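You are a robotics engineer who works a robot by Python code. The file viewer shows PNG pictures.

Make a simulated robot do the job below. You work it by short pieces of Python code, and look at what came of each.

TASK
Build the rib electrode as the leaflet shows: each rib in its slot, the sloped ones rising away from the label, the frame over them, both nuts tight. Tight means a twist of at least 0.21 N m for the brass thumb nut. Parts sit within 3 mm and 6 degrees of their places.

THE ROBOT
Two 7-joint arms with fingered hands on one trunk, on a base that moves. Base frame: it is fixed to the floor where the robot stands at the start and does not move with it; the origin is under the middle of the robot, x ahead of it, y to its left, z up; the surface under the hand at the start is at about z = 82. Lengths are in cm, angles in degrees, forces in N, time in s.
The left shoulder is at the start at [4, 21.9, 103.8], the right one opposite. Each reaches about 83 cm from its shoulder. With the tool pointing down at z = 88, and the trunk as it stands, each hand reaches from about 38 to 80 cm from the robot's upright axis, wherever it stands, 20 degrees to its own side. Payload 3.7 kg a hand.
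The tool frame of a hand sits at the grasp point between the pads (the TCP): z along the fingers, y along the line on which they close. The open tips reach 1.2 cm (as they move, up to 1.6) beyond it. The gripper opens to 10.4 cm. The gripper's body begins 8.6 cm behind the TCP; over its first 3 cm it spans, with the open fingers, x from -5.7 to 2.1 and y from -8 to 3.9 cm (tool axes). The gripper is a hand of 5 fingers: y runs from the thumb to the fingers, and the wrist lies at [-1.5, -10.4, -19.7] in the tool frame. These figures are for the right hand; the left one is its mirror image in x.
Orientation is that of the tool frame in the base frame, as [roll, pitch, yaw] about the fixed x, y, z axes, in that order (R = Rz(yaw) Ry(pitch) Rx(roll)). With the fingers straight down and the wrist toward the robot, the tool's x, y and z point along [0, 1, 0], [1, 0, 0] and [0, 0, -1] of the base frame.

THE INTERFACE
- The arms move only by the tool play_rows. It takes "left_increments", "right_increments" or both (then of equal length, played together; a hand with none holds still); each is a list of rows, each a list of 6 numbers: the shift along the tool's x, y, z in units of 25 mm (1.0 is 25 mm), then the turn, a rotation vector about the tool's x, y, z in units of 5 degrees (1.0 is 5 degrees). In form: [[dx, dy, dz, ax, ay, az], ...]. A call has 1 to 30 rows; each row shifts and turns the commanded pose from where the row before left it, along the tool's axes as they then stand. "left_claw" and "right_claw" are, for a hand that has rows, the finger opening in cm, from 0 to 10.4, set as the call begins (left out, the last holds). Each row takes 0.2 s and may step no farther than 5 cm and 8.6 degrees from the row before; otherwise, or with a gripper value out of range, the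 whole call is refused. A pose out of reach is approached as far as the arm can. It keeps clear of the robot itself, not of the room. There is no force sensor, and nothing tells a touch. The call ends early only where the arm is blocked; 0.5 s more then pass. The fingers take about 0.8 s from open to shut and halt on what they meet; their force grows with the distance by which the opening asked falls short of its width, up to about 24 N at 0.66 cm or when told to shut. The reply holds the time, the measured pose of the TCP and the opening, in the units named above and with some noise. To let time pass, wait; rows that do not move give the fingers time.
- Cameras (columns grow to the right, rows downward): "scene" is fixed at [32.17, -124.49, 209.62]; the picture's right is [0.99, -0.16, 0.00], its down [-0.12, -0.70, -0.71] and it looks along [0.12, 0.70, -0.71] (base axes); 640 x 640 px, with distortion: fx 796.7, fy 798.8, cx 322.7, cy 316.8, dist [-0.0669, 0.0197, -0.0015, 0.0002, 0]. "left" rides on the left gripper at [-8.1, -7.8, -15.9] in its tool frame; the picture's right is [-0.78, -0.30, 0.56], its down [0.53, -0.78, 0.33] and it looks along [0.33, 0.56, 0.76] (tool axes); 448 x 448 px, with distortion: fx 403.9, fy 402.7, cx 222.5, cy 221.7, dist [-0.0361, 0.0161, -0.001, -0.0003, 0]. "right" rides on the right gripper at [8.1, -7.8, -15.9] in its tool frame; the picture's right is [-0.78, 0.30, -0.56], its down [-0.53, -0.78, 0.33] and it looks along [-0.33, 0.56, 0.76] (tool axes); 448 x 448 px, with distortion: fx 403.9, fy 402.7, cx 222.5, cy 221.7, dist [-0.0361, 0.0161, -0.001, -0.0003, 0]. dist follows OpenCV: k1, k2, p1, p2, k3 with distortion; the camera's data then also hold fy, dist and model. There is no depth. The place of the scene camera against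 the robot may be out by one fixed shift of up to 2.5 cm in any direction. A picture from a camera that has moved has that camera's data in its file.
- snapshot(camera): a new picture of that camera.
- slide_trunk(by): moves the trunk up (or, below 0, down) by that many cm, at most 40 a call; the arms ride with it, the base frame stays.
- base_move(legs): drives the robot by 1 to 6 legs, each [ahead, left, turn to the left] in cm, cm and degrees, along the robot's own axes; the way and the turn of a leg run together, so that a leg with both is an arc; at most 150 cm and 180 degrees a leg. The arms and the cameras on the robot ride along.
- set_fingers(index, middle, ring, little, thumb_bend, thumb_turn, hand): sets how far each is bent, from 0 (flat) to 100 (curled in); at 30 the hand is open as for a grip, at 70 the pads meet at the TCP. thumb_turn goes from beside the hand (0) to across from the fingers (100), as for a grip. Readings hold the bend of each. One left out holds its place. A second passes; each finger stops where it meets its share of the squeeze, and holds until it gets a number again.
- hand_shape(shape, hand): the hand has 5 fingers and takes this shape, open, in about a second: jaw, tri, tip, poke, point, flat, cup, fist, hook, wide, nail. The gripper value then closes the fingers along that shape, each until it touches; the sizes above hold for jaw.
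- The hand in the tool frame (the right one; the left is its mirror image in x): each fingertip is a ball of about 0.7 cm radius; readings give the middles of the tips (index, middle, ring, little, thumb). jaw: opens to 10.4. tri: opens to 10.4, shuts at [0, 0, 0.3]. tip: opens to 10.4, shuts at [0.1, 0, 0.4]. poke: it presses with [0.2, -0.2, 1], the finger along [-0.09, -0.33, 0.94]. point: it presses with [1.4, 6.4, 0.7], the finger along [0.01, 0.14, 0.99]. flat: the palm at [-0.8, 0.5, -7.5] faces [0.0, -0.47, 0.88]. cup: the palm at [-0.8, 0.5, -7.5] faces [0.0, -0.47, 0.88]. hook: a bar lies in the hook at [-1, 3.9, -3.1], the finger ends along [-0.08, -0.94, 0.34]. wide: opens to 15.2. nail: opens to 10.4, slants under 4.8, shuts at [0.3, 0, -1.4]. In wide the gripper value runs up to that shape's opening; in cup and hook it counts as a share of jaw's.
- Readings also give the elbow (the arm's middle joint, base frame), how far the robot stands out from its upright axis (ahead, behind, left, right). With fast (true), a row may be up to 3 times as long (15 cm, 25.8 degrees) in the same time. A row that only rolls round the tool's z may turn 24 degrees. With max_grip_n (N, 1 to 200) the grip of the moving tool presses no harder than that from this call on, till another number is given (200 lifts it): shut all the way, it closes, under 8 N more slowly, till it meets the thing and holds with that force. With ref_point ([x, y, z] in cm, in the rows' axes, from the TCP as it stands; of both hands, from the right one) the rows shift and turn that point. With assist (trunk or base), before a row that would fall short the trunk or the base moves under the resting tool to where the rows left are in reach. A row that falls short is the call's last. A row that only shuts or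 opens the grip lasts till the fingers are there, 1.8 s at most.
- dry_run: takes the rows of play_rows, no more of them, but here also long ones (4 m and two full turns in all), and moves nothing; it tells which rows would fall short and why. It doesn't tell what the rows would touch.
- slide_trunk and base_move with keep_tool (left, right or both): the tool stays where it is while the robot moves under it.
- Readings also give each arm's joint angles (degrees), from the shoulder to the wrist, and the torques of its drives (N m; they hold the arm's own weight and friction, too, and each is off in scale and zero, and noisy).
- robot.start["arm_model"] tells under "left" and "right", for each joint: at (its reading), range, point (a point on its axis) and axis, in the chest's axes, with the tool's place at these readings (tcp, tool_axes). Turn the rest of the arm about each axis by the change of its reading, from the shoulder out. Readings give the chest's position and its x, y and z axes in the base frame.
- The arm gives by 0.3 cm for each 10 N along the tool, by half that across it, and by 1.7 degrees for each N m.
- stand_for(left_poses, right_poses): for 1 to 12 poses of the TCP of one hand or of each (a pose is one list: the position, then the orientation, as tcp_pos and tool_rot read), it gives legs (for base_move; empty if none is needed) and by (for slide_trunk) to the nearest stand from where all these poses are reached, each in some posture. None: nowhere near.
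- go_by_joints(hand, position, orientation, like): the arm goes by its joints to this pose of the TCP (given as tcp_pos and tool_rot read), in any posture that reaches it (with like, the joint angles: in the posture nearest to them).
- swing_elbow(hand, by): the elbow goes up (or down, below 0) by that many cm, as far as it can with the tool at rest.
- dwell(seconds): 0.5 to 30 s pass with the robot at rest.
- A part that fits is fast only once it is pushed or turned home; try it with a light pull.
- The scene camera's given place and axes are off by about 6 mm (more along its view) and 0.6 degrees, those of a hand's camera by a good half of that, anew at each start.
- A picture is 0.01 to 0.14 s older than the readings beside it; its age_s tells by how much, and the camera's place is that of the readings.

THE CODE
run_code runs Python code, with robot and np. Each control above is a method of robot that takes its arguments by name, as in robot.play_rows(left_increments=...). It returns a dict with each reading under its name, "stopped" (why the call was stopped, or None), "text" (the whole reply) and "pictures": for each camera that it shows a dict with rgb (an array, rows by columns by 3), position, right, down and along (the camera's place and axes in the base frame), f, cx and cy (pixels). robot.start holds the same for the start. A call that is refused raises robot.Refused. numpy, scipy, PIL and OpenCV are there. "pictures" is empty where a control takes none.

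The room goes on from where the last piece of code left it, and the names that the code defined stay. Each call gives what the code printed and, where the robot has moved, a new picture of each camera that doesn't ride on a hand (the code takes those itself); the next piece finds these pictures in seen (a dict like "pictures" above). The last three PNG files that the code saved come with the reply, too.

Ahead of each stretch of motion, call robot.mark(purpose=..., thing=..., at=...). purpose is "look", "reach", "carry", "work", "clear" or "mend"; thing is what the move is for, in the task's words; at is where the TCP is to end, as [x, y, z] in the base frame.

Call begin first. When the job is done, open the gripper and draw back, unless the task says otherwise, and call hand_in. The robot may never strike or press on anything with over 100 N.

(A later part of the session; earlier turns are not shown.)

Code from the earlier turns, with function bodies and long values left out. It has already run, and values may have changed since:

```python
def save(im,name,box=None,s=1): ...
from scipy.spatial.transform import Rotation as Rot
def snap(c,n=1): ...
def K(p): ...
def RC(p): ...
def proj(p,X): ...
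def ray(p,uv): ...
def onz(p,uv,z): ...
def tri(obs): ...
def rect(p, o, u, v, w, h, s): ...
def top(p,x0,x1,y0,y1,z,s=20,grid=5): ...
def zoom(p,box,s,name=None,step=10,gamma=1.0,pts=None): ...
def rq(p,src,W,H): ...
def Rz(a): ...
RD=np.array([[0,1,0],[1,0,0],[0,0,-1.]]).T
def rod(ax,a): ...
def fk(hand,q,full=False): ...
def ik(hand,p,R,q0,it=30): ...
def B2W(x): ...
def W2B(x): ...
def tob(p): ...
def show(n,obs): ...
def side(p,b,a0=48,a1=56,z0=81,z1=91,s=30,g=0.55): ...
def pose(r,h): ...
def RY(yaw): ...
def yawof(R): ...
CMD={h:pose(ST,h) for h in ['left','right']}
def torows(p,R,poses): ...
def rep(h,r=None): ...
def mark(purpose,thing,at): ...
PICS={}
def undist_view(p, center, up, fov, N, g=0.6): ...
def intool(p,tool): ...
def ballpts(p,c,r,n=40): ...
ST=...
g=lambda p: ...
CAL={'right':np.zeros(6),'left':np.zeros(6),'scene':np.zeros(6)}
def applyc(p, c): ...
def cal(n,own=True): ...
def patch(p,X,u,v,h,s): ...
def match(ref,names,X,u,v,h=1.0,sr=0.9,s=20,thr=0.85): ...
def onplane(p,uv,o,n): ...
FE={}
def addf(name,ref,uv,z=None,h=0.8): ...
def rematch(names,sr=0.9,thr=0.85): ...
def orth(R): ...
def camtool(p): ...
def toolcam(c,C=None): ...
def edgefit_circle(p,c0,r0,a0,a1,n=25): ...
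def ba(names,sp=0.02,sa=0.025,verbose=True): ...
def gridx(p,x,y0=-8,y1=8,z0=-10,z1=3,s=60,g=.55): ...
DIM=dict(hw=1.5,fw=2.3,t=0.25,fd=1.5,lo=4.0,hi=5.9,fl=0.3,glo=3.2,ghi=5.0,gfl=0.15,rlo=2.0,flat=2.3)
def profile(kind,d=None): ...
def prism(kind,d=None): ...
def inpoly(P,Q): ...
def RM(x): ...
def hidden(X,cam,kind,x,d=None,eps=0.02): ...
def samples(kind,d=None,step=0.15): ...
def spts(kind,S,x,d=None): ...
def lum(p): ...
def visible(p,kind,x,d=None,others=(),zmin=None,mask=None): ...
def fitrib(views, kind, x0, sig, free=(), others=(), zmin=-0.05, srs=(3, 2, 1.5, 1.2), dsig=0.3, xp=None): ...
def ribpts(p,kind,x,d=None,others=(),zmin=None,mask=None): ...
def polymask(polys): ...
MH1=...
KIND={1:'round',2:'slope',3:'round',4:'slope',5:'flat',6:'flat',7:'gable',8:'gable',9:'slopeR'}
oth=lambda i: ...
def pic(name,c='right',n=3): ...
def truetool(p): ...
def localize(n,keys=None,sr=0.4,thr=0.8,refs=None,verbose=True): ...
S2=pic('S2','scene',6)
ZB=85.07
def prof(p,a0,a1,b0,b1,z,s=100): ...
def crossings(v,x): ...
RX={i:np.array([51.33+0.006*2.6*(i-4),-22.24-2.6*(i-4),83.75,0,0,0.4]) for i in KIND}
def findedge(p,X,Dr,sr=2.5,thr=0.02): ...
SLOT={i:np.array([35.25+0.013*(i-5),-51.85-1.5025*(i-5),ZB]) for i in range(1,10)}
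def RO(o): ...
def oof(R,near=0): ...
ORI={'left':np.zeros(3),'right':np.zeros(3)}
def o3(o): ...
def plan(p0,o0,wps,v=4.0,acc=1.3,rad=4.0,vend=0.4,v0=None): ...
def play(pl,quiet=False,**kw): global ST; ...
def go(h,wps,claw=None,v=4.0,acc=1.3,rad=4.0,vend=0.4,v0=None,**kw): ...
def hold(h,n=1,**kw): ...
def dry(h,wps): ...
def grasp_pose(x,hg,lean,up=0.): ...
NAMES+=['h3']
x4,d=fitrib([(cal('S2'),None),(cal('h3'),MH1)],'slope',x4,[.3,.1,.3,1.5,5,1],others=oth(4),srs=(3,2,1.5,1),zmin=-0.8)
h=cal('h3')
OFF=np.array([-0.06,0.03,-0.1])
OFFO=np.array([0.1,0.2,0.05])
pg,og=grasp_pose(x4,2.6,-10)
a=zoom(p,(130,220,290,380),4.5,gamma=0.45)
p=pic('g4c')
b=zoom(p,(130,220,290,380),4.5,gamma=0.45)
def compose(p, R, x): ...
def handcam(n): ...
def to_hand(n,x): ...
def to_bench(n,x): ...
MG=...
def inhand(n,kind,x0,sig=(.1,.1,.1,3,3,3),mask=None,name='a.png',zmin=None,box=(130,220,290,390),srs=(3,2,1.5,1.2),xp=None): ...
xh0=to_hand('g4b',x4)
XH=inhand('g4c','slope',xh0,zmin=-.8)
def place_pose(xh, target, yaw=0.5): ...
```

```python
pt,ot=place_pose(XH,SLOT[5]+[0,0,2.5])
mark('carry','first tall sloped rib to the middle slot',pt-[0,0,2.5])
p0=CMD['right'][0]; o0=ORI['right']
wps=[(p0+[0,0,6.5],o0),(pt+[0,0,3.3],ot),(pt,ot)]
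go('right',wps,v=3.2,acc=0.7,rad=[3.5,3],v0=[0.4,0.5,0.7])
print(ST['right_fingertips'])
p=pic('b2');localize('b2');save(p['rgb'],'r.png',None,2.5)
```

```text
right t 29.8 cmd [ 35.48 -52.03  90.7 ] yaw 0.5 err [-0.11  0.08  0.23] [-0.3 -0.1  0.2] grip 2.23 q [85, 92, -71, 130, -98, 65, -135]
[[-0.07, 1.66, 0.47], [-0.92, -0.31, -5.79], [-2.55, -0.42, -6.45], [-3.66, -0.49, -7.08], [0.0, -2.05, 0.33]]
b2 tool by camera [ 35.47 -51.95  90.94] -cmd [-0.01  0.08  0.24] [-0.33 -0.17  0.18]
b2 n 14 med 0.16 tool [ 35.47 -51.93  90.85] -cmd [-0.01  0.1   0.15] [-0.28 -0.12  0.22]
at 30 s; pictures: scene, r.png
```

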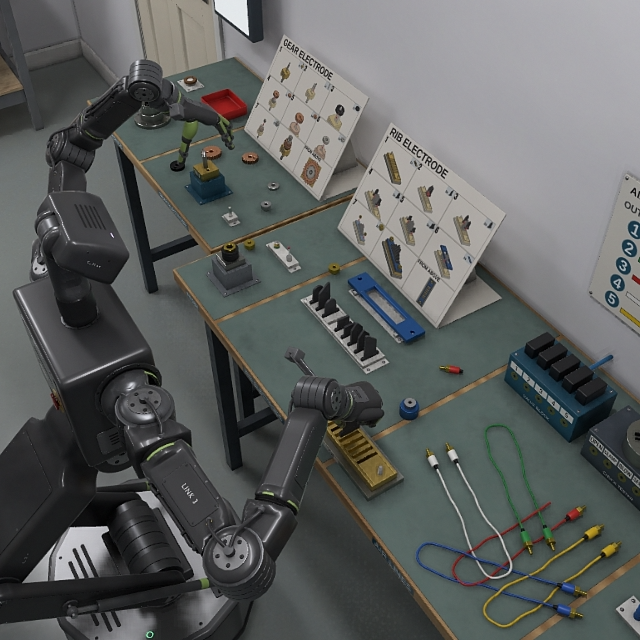

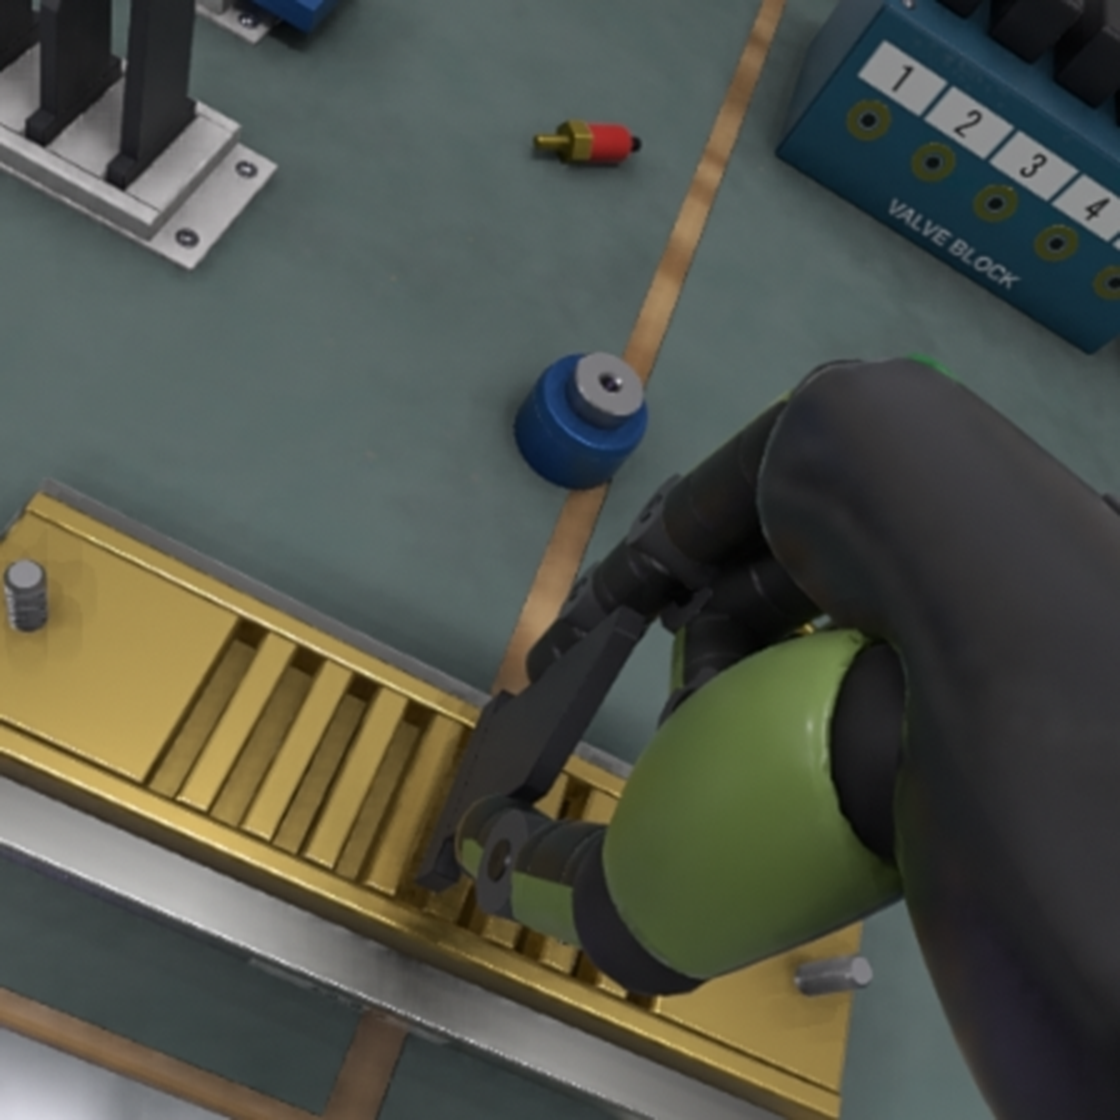

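```python
NAMES+=['b2']
addf('studR2','b2',(344.5,389.5),87.3,.35); addf('bFL2','b2',(15.5,196.5),85.07,.5)
rematch(NAMES,0.4,0.8); ba(NAMES,sp=0.08,sa=0.08,verbose=False); print(CAL['right'])
for k in ['studL','studR','studR2','b_far1','b_far4','b_near4','b_near1','b_NR']: print(k,FE[k]['X'].round(2),list(FE[k]['obs']))
for n in ['b1','b2']:
    t,R=truetool(cal(n)); print(n,t.round(2),(t-PICS[n]['cmd'][0]).round(2),np.degrees(Rot.from_matrix(R@PICS[n]['cmd'][1].T).as_rotvec()).round(2))
hc=handcam('b2')
XH,d=fitrib([(hc,MG)],'slope',XH,(.1,.1,.1,3,3,3),free=('fd','fw'),zmin=None)
xb=to_bench('b2',XH); print('rib',xb.round(2),'foot',(xb[:3]+RM(xb)@[0,0,-d['fd']]).round(2),'slot',SLOT[5])
def slotpts(p,i,w=0.38,L=2.28):
    c=SLOT[i]; t=np.linspace(-1,1,25)
    P=[(L*u,s*w,0) for s in(-1,1) for u in t]+[(s*L,w*u,0) for s in (-1,1) for u in t[::4]]
    return proj(p,c+np.array(P)@Rz(0.5).T)
zoom(hc,(110,230,270,390),7.5,'a.png',gamma=.5,pts=np.vstack([ribpts(hc,'slope',XH,d,(),None,MG)]+[slotpts(cal('b2'),i) for i in (3,4)]))
save(top(cal('b2'),31,40,-60,-39,ZB,60,1),'b.png')
```

```text
[ 0.13325205  0.08341999 -0.11523488 -0.04996959 -0.38094111 -0.15420105]
studL [ 35.15 -41.54  87.35] ['R0', 'R1', 'S0']
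studR [ 35.42 -62.29  87.28] ['b1', 'b2']
studR2 [ 35.27 -62.23  87.39] ['b2', 'R0', 'b1', 'S0', 'S1', 'S2']
b_far1 [ 37.32 -45.73  85.07] ['b1', 'R0', 'R1', 'S0', 'S2', 'b2']
b_far4 [ 37.43 -50.26  85.06] ['b1', 'R0', 'R1', 'S0', 'S2', 'b2']
b_near4 [ 33.07 -50.38  85.09] ['b1', 'R0', 'S0', 'S2', 'b2']
b_near1 [ 33.05 -45.81  85.02] ['b1', 'b2']
b_NR [ 32.61 -63.97  84.9 ] ['b1']
b1 [ 35.51 -52.28  94.99] [-0.09  0.02 -0.01] [0.08 0.08 0.22]
b2 [ 35.45 -51.93  90.89] [-0.03  0.1   0.18] [-0.28 -0.12  0.22]
slope x [ -0.21  -0.42  -2.99 -10.27   2.36  -0.14] +- [0.04 0.03 0.07 0.21 0.4  0.23] {'fd': 1.28, 'fw': 2.22} n 133 med 0.23
rib [ 35.28 -51.75  87.87   1.29   1.46   0.79] foot [ 35.25 -51.72  86.6 ] slot [ 35.25 -51.85  85.07]
at 30 s; pictures: a.png, b.png
```

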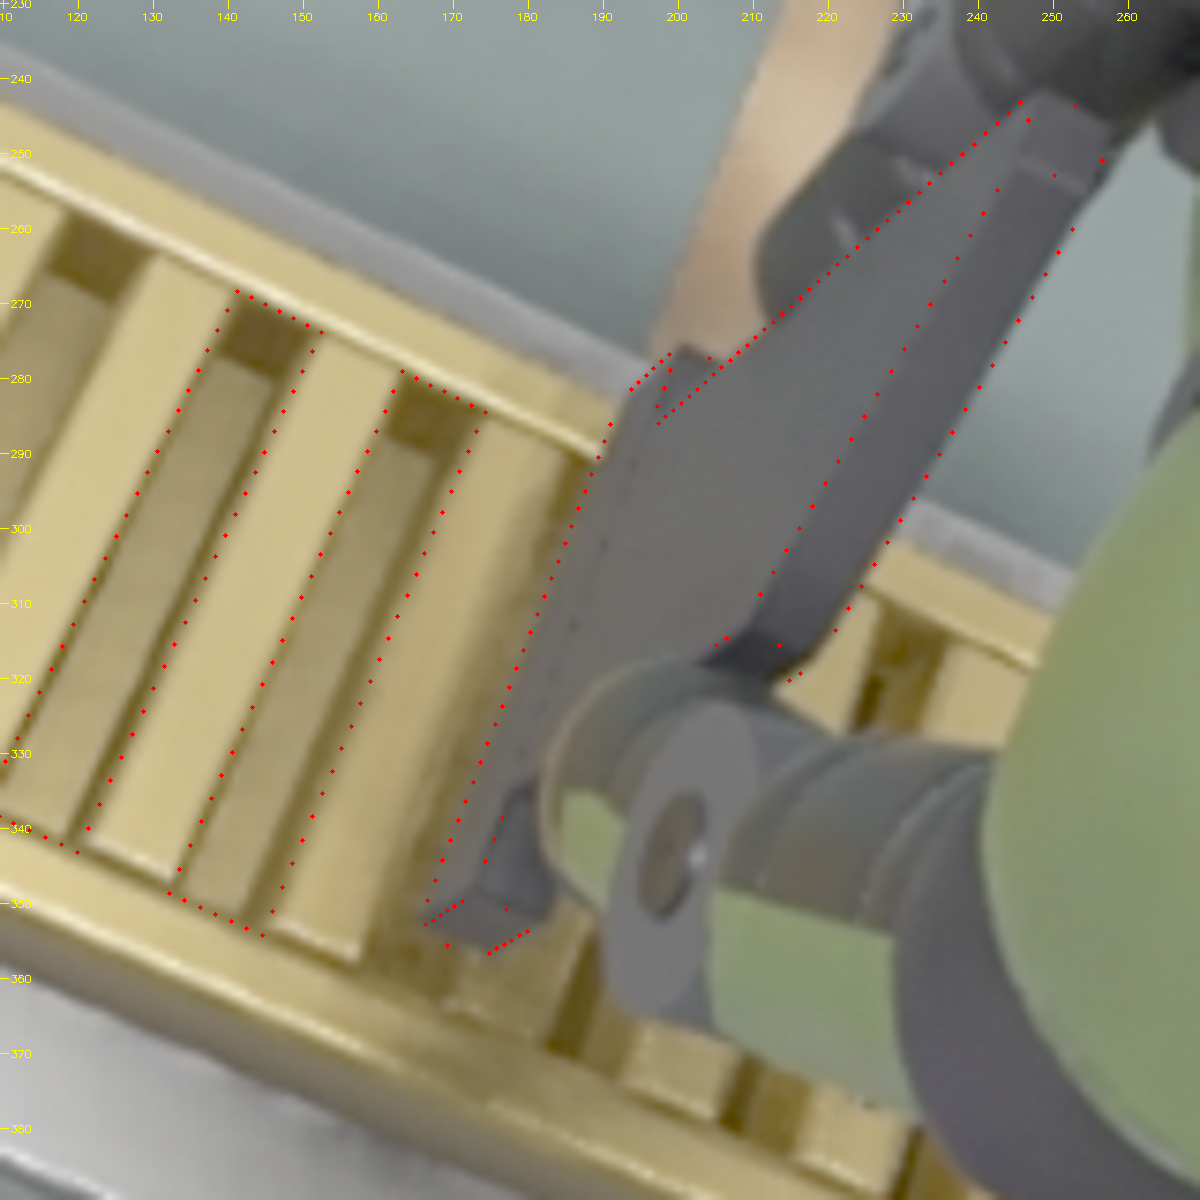

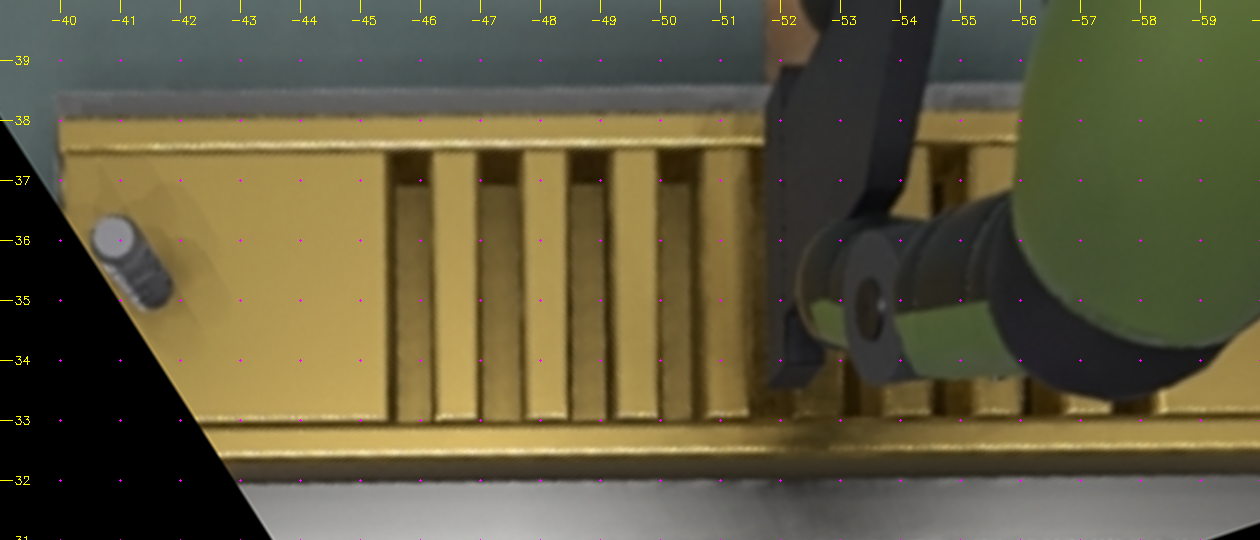

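```python
DIM.update(fd=1.3)
def aim(n,xh,target,yaw=0.5):
    t,R=truetool(cal(n)); pc,Rc=PICS[n]['cmd']
    F=Rz(yaw)@RM(xh).T; p=np.asarray(target)-F@xh[:3]
    return p-(t-pc),oof((R@Rc.T).T@F@RD,yaw)
def report(n,xh,slot):
    xb=to_bench(n,xh); R=RM(xb); f=xb[:3]+R@[0,0,-DIM['fd']]
    print('foot-slot',(f-SLOT[slot]).round(2),'shoulder-slot',(xb[:3]-SLOT[slot]).round(2),'yaw,pitch,roll',Rot.from_matrix(R).as_euler('ZYX',degrees=True).round(1)); return xb
pt,ot=aim('b2',XH,SLOT[5]+[0,0,1.3+0.3]); print(pt,ot)
go('right',[(pt,ot)],v=0.6,acc=0.4,vend=0.25)
p=pic('b3');localize('b3')
XH=inhand('b3','slope',XH); report('b3',XH,5)
```

```text
[ 35.37030088 -52.06146793  89.50604094] [  0.19915851 -10.56286274  -2.23939947]
right t 31.1 cmd [ 35.37 -52.06  89.51] yaw 0.2 err [-0.19  0.06  0.21] [ 0.  -0.1  0.1] grip 2.23 q [83, 93, -72, 132, -102, 61, -134]
b3 tool by camera [ 35.44 -52.12  89.56] -cmd [ 0.07 -0.05  0.05] [-0.   -0.16  0.08]
b3 n 18 med 0.13 tool [ 35.33 -52.02  89.61] -cmd [-0.04  0.04  0.1 ] [ 0.03 -0.18  0.06]
slope x [ -0.19  -0.42  -2.98 -10.3    2.12  -0.12] +- [0.03 0.03 0.07 0.13 0.34 0.2 ] {} n 133 med 0.19
foot-slot [ 0.02 -0.04  0.22] shoulder-slot [ 0.01 -0.04  1.52] yaw,pitch,roll [ 0.3 -0.3  0.3]
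at 31 s; pictures: scene, a.png
```

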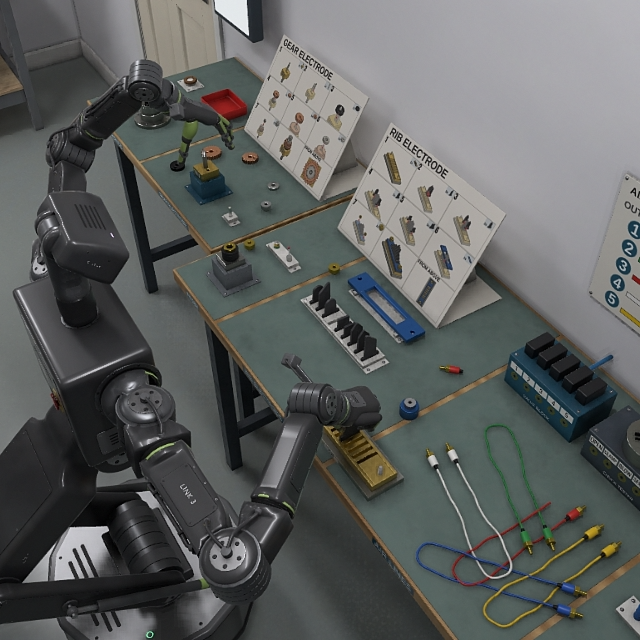

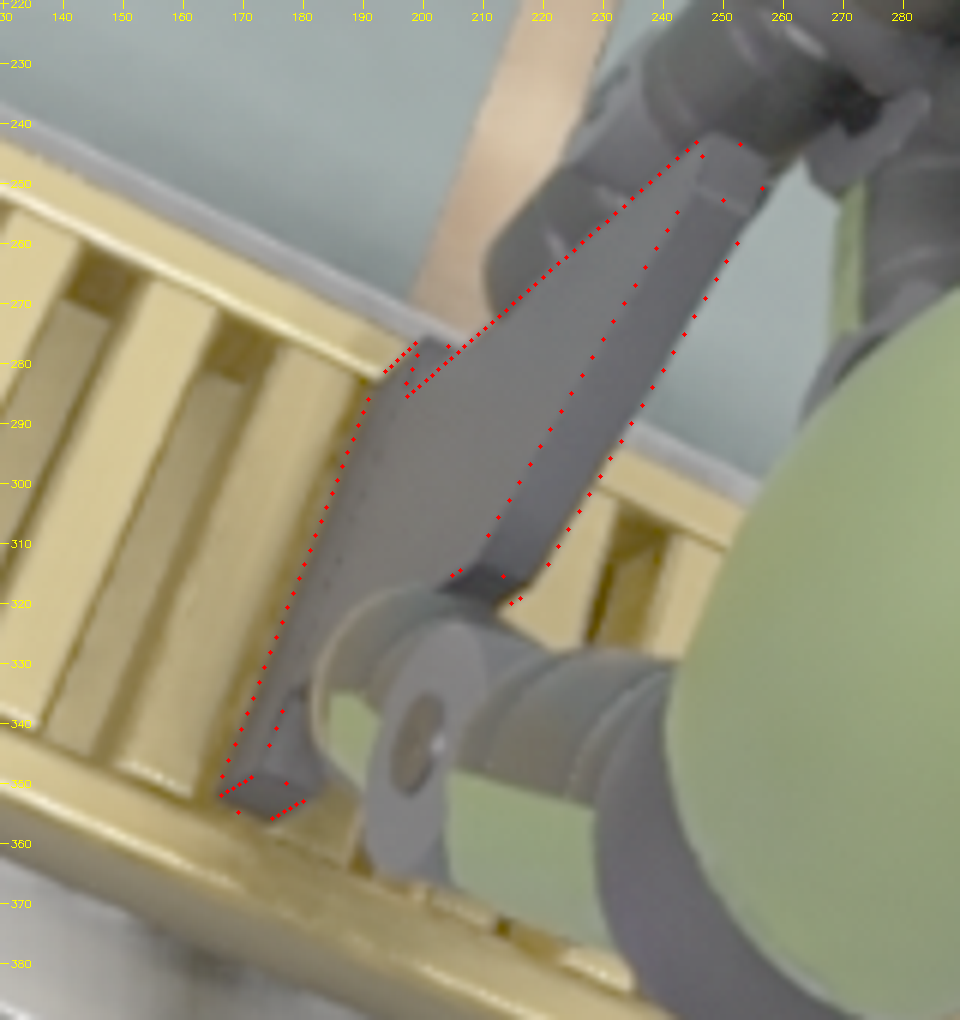

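```python
pt,ot=aim('b3',XH,SLOT[5]+[0,0,0.05]); print(pt,ot)
go('right',[(pt,ot)],v=0.35,acc=0.3,vend=0.25)
print(ST['right_fingertips'],ST['right_joint torques'])
p=pic('b4');localize('b4')
XH2=inhand('b4','slope',XH,zmin=-.05); report('b4',XH2,5)
```

```text
[ 35.3722644  -52.00302272  88.03417048] [  0.36581791 -10.27507671  -1.93886246]
right t 32.3 cmd [ 35.37 -52.    88.03] yaw 0.4 err [-0.14  0.06  0.21] [-0.1 -0.3 -0.1] grip 2.19 q [81, 93, -74, 132, -105, 60, -132]
[[-0.07, 1.66, 0.47], [-0.92, -0.31, -5.79], [-2.55, -0.42, -6.45], [-3.66, -0.49, -7.08], [-0.01, -2.05, 0.32]] [4.36, 1.03, 4.62, -0.44, -0.18, -0.32, -0.06]
b4 tool by camera [ 35.46 -51.93  88.24] -cmd [0.09 0.08 0.21] [-0.1  -0.39 -0.02]
b4 n 16 med 0.13 tool [ 35.37 -51.94  88.21] -cmd [-0.    0.07  0.18] [-0.07 -0.38 -0.08]
slope x [-0.35 -0.34 -3.04 -8.55  5.36 -0.18] +- [0.04 0.03 0.07 0.2  0.54 0.25] {} n 84 med 0.10
foot-slot [-0.18  0.16 -1.22] shoulder-slot [-0.11  0.12  0.07] yaw,pitch,roll [0.7 3.  1.6]
at 32 s; pictures: scene, a.png
```

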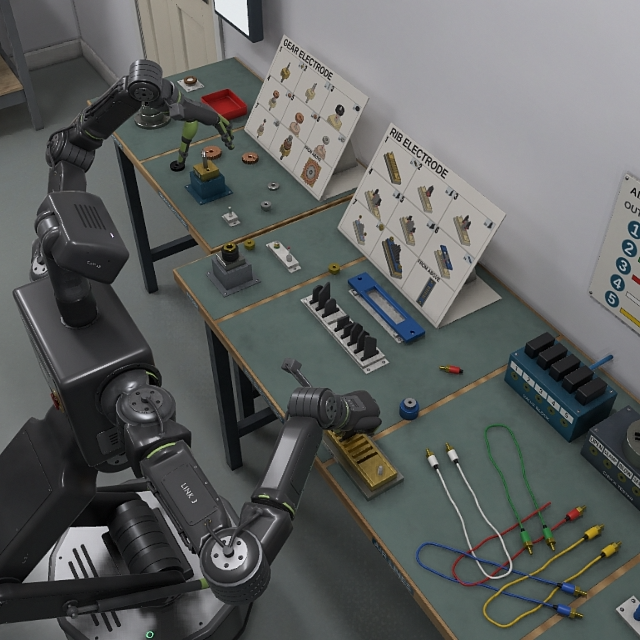

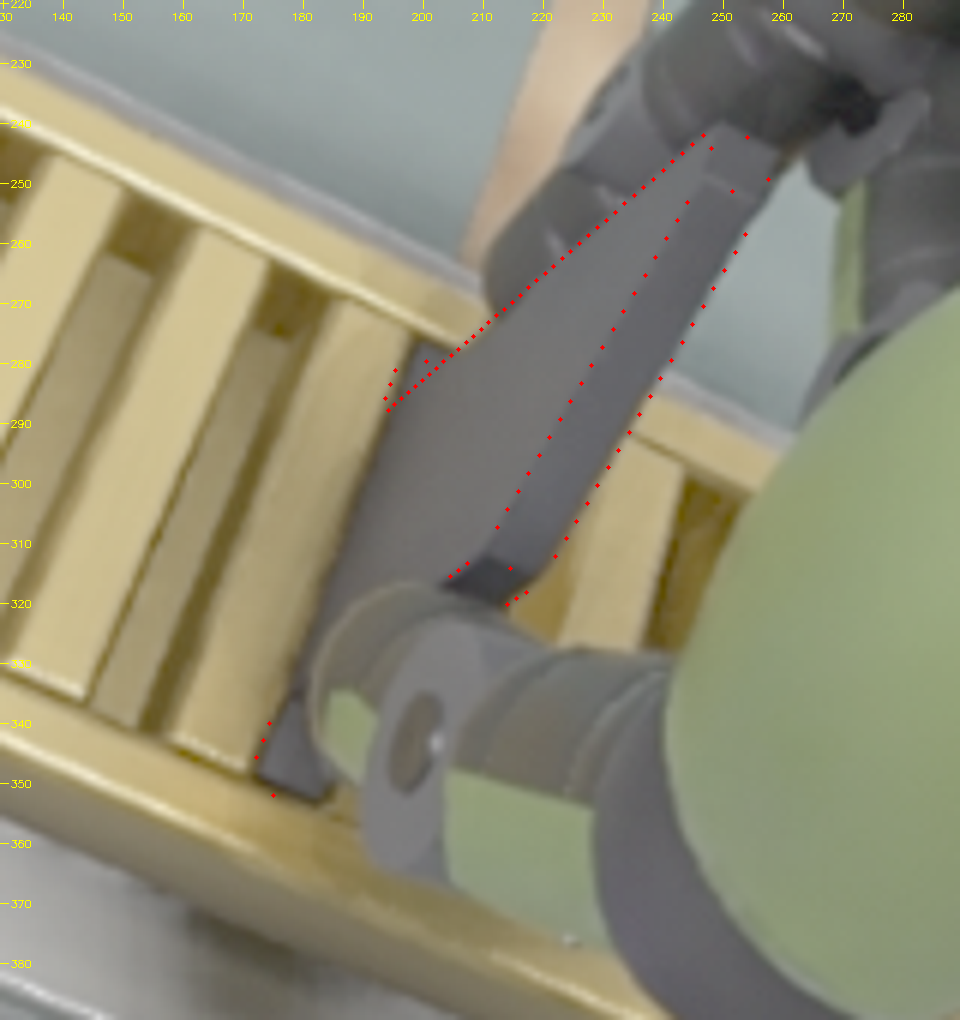

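```python
RXin=set(KIND)-{4}
oth=lambda i:[(KIND[j],RX[j]) for j in RXin if j!=i]
PLACED={5:('slope',np.r_[SLOT[5],0,0,0.5])}
HG={'slope':2.6,'slopeR':2.6,'gable':2.2,'round':1.4,'flat':1.4}
def upright(i): 
    x=RX[i].copy(); x[3]*=0.5; x[4]=0.3; x[5]=0.5; return x
def release_and_reach(i,lean,zc=93.8):
    p0=CMD['right'][0]; o0=ORI['right']
    pg,og=grasp_pose(upright(i),HG[KIND[i]],lean)
    mark('clear','rib in its slot',[p0[0],p0[1],zc])
    hold('right',right_claw=4.8)
    mark('reach','next rib (%s) in the rack'%{'slope':'sloped','slopeR':'sloped','gable':'pointed','round':'rounded','flat':'flat'}[KIND[i]],pg)
    go('right',[([p0[0],p0[1],zc],o0),([pg[0],pg[1],zc],og),(pg,og)],rad=[2.8,2.8],v=4,acc=0.9,vend=0.3)
def check_grasp(n,i):
    p=pic(n); t,R=localize(n); h=cal(n)
    x,d=fitrib([(h,MH1)],KIND[i],RX[i],[.04,.04,.03,1,.5,.7],others=oth(i),srs=(2,1.5,1))
    ft=np.array(ST['right_fingertips']); q=((t+ft[[0,4]]@R.T)-x[:3])@RM(x)
    print('tips in rib frame',q.round(2).tolist())
    zoom(h,(110,200,300,390),5.5,'a.png',gamma=.45,pts=ribpts(h,KIND[i],x,None,oth(i),-.05,MH1))
    return x,q
release_and_reach(2,-10)
x,q=check_grasp('p2',2)
```

```text
right t 33.8 cmd [ 35.37 -52.    88.03] yaw 0.4 err [ 0.09  0.02 -0.05] [-0.1 -0.2 -0.2] grip 4.9 q [81, 93, -74, 132, -105, 59, -132]
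right t 38.1 cmd [ 51.37 -17.08  86.78] yaw 0.4 err [-0.04  0.33  0.04] [-0.  -0.1 -0.1] grip 4.9 q [88, 17, -84, 91, -125, 77, -100]
p2 tool by camera [ 51.52 -16.9   86.71] -cmd [ 0.14  0.18 -0.07] [-0.06  0.09  0.01]
p2 n 18 med 0.33 tool [ 51.4  -16.9   86.71] -cmd [ 0.03  0.18 -0.07] [-0.12  0.07  0.04]
slope x [ 51.24 -16.96  83.75   0.81   0.44   1.58] +- [0.02 0.02 0.03 0.19 0.35 0.3 ] {} n 91 med 0.21
tips in rib frame [[3.39, 0.12, 2.61], [-3.08, 0.27, 2.68]]
at 38 s; pictures: scene, a.png
```

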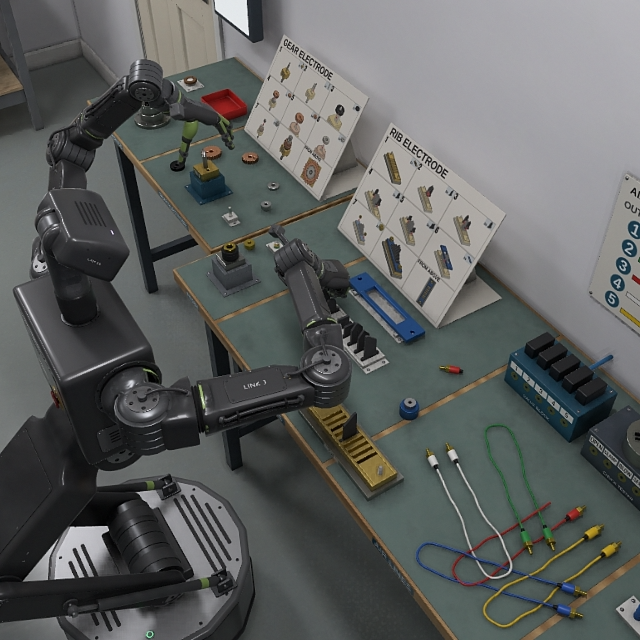

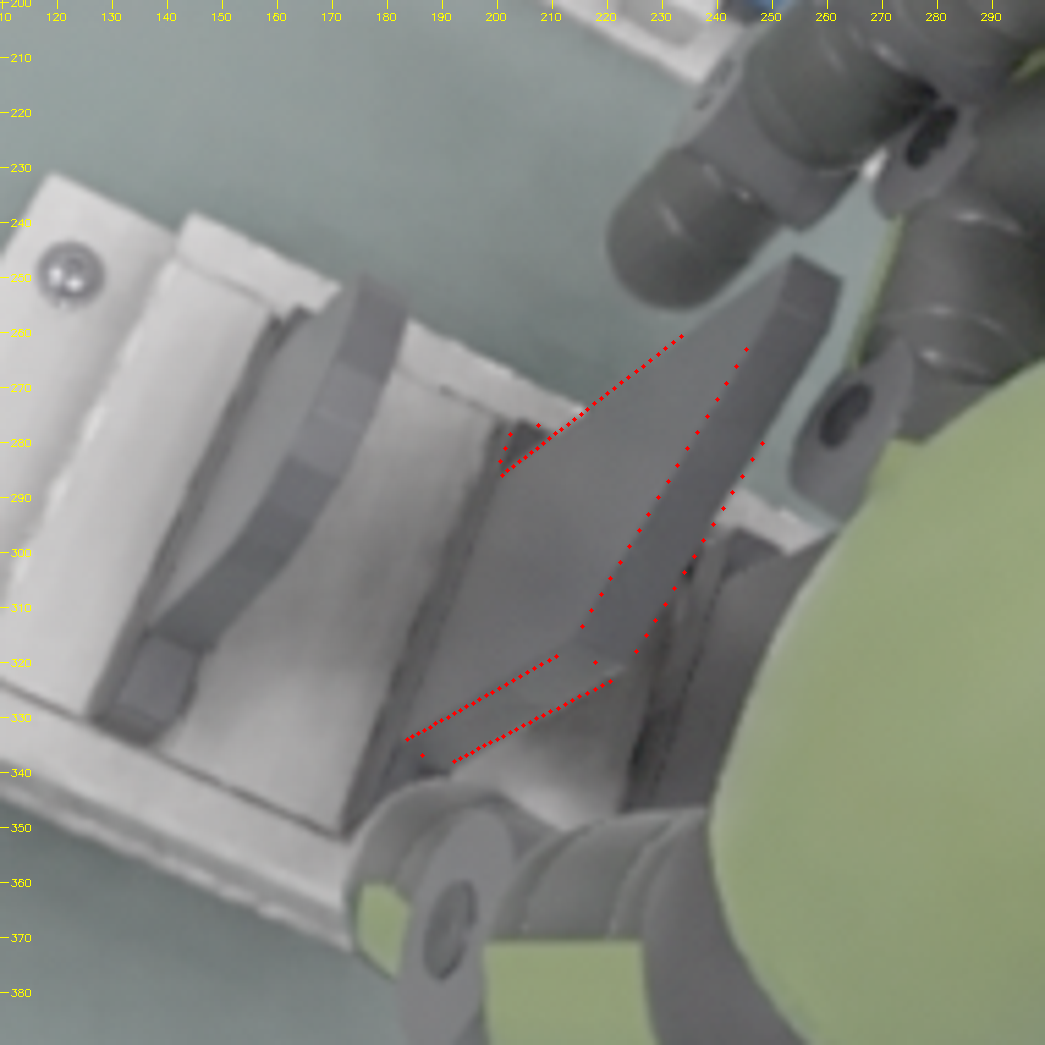

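```python
RX[2]=x
play({'right':[(CMD['right'][0]+[-0.05,-0.17,0],ORI['right']+[0.4,0,0])]})
x,q=check_grasp('p2b',2)
```

```text
right t 38.7 cmd [ 51.32 -17.25  86.78] yaw 0.8 err [0.05 0.06 0.01] [-0.1  0.   0.2] grip 4.9 q [88, 18, -84, 92, -125, 77, -101]
p2b tool by camera [ 51.48 -17.3   86.81] -cmd [ 0.15 -0.05  0.02] [-0.17  0.03  0.1 ]
p2b n 17 med 0.29 tool [ 51.43 -17.18  86.72] -cmd [ 0.1   0.07 -0.06] [-0.16  0.08  0.16]
slope x [ 51.22 -16.96  83.75   0.87   0.34   1.54] +- [0.02 0.02 0.03 0.17 0.35 0.27] {} n 95 med 0.20
tips in rib frame [[3.42, -0.13, 2.61], [-3.05, -0.04, 2.7]]
at 39 s; pictures: scene, a.png
```

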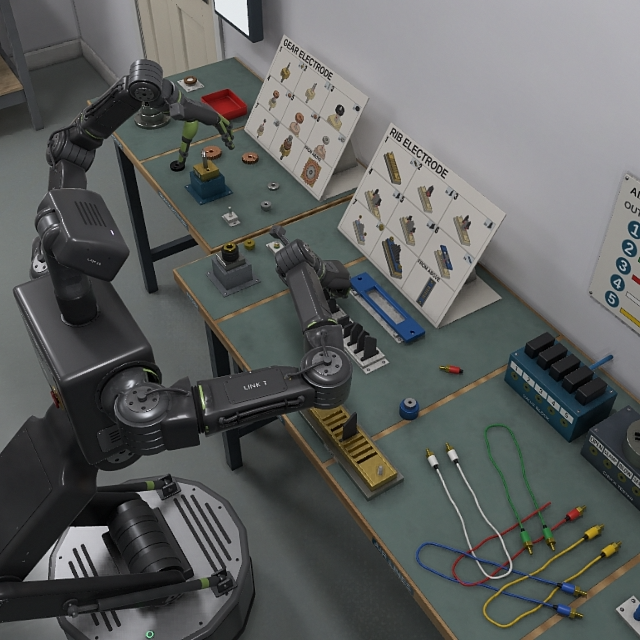

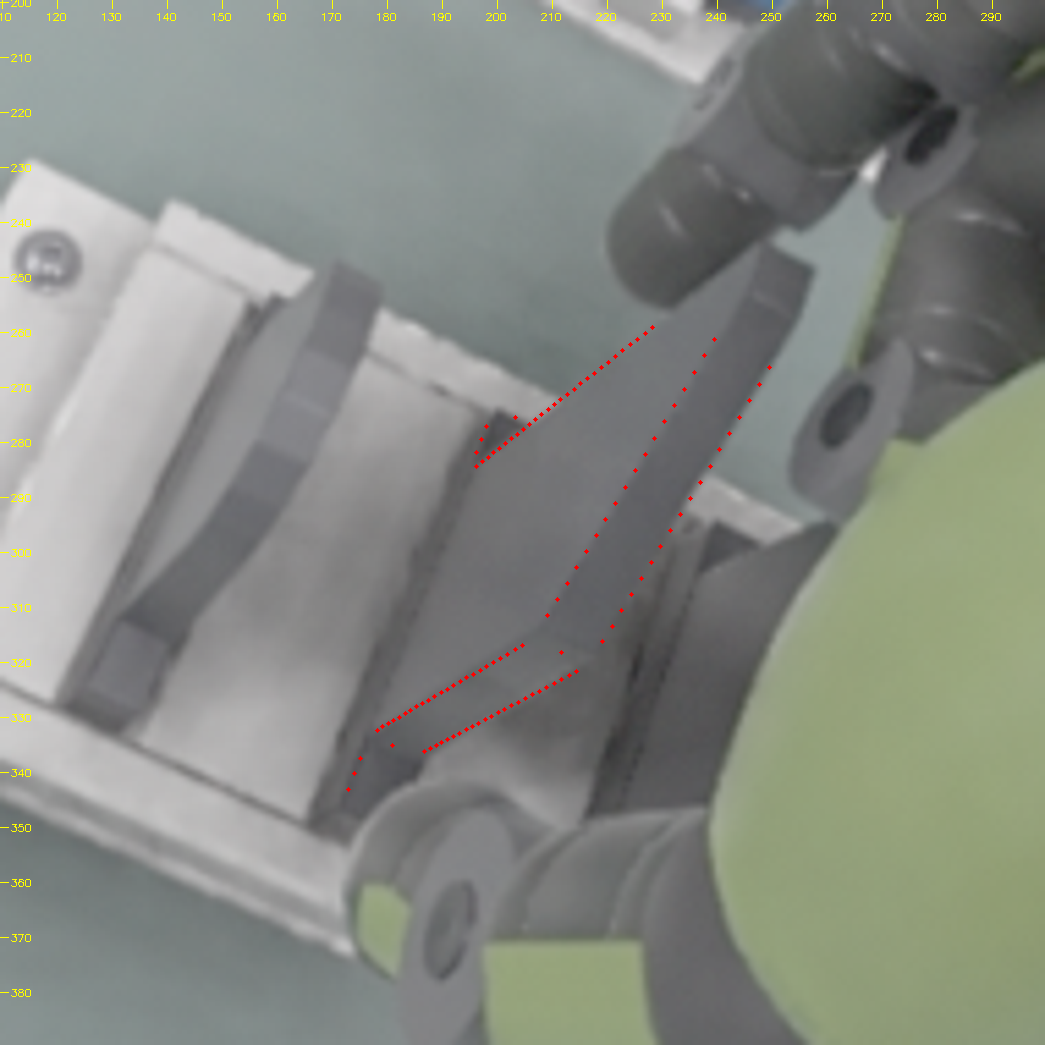

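```python
play({'right':[(CMD['right'][0]+[0,0.05,0],ORI['right'])]},quiet=True)
def close_and_test(n,i,x,force=14):
    hold('right',right_claw=0,max_grip_n=force)
    print(ST['right_fingertips'][0],ST['right_fingertips'][4])
    p=pic(n+'a');localize(n+'a'); xh0=to_hand(n+'a',x); print('expected in hand',xh0.round(2))
    xh=inhand(n+'a',KIND[i],xh0,zmin=-.05,sig=(.08,.08,.04,2,2,2),name='a.png')
    ft=np.array(ST['right_fingertips'])[[0,4]]@RD.T; print('tips in rib frame',((ft-xh[:3])@RM(xh)).round(2).tolist())
    return xh
XH=close_and_test('g2',2,x)
```

```text
right t 40.4 cmd [ 51.32 -17.2   86.78] yaw 0.8 err [0.03 0.09 0.01] [-0.1  0.   0.2] grip 2.53 q [88, 18, -84, 92, -125, 77, -101]
[0.03, 1.71, 0.42] [-0.02, -2.09, 0.36]
g2a tool by camera [ 51.27 -17.19  86.68] -cmd [-0.05  0.01 -0.1 ] [-0.17  0.13  0.12]
g2a n 17 med 0.21 tool [ 51.35 -17.06  86.7 ] -cmd [ 0.03  0.14 -0.08] [-0.15  0.11  0.15]
expected in hand [-0.11 -0.43 -2.92 -9.5   0.02  0.59]
slope x [ -0.15  -0.4   -2.94 -10.09   0.06   0.89] +- [0.03 0.02 0.04 0.17 0.33 0.33] {} n 82 med 0.11
tips in rib frame [[1.86, -0.04, 2.55], [-1.94, -0.04, 2.6]]
at 40 s; pictures: scene, a.png
```

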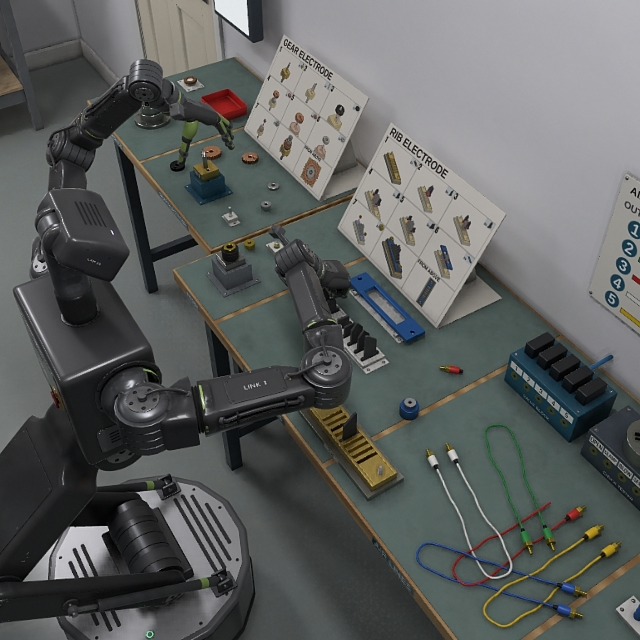

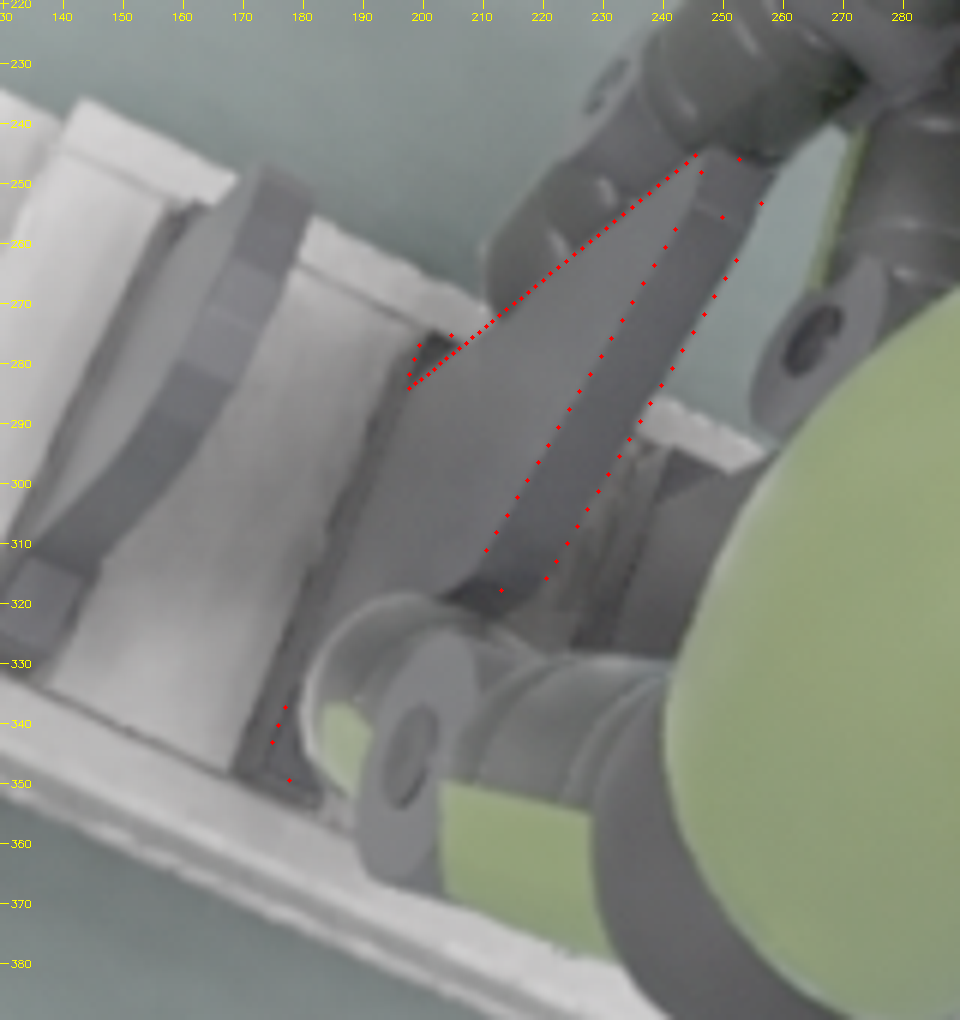

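```python
OFFB=np.array([-0.03,0.07,0.13]); OFFOB=np.array([0.1,0.15,-0.2])
def place_pose(xh,target,yaw=0.5,off=None,offo=None):
    F=Rz(yaw)@RM(xh).T; p=np.asarray(target)-F@xh[:3]
    return p-(OFFB if off is None else off),oof(F@RD,yaw)-(OFFOB if offo is None else offo)
NAME={'slope':'sloped','slopeR':'sloped','gable':'pointed','round':'rounded','flat':'flat'}
def carry(i,slot,xh,zc=96.5,gap=0.7):
    pt,ot=place_pose(xh,SLOT[slot]+[0,0,DIM['fd']+gap])
    mark('carry','%s rib to slot %d'%(NAME[KIND[i]],slot),pt-[0,0,DIM['fd']+gap])
    p0=CMD['right'][0]; o0=ORI['right']
    go('right',[([p0[0],p0[1],zc],o0),([pt[0],pt[1],zc],ot),(pt,ot)],v=3.4,acc=0.7,rad=[4,2.5],v0=[0.35,0.45,0.6],vend=0.3)
    RXin.discard(i)
def check_hover(n,i,slot,xh):
    p=pic(n);localize(n)
    x=inhand(n,KIND[i],xh,sig=(.08,.08,.05,2,2,2),name=None); report(n,x,slot)
    hc=handcam(n)
    zoom(hc,(120,220,290,390),6,'a.png',gamma=.45,pts=np.vstack([ribpts(hc,KIND[i],x,None,(),None,MG),slotpts(cal(n),slot)]))
    return x
carry(2,6,XH)
XH=check_hover('c2',2,6,XH)
```

```text
right t 46.3 cmd [ 35.44 -53.54  89.9 ] yaw -0.5 err [ 0.04  0.03 -0.12] [ 0.1 -0.2  0.3] grip 0.0 q [82, 93, -71, 129, -99, 63, -137]
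c2 tool by camera [ 35.6  -53.6   89.82] -cmd [ 0.16 -0.06 -0.09] [-0.03 -0.14  0.33]
c2 n 17 med 0.16 tool [ 35.49 -53.58  89.73] -cmd [ 0.05 -0.04 -0.17] [ 0.02 -0.12  0.29]
slope x [ -0.06  -0.45  -2.9  -11.    -0.63   2.01] +- [0.03 0.02 0.05 0.17 0.36 0.33] {} n 54 med 0.35
foot-slot [ 0.18 -0.17  0.42] shoulder-slot [ 0.16 -0.16  1.72] yaw,pitch,roll [ 1.7 -0.7 -0.7]
at 46 s; pictures: scene, a.png
```

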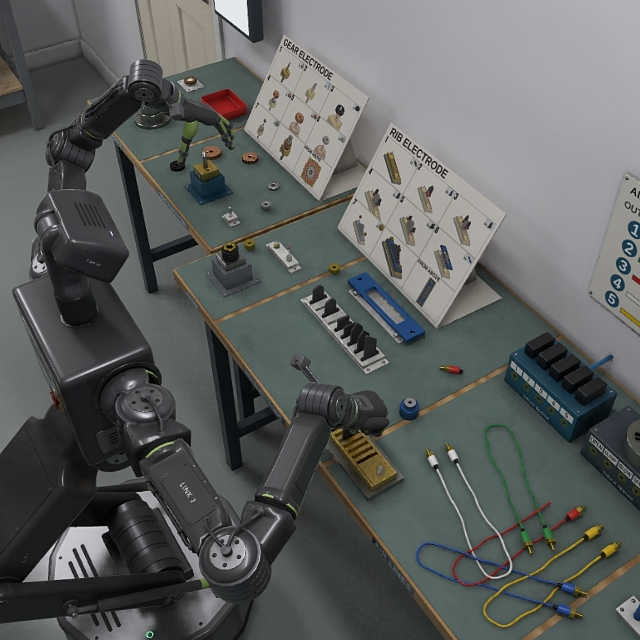

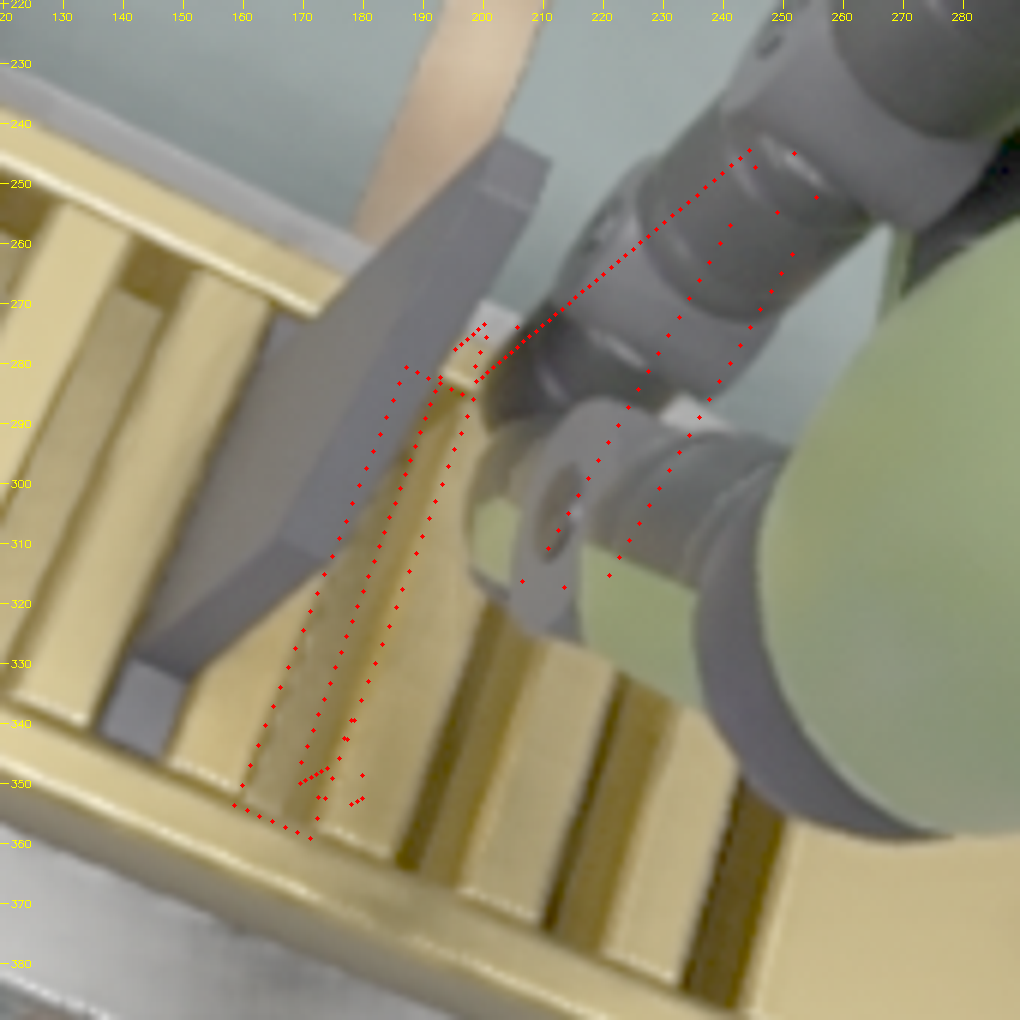

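```python
S3=pic('S3','scene',6)
zoom(S3,(260,240,440,420),6.5,'a.png',gamma=.6)
save(PICS['c2']['rgb'],'r.png',None,2)
df=np.abs(S3['rgb'].astype(float)-S2['rgb']).mean(2); save(np.clip(df*5,0,255).astype(np.uint8),'b.png',None,1.6)
```

```text
at 46 s; pictures: a.png, r.png, b.png
```

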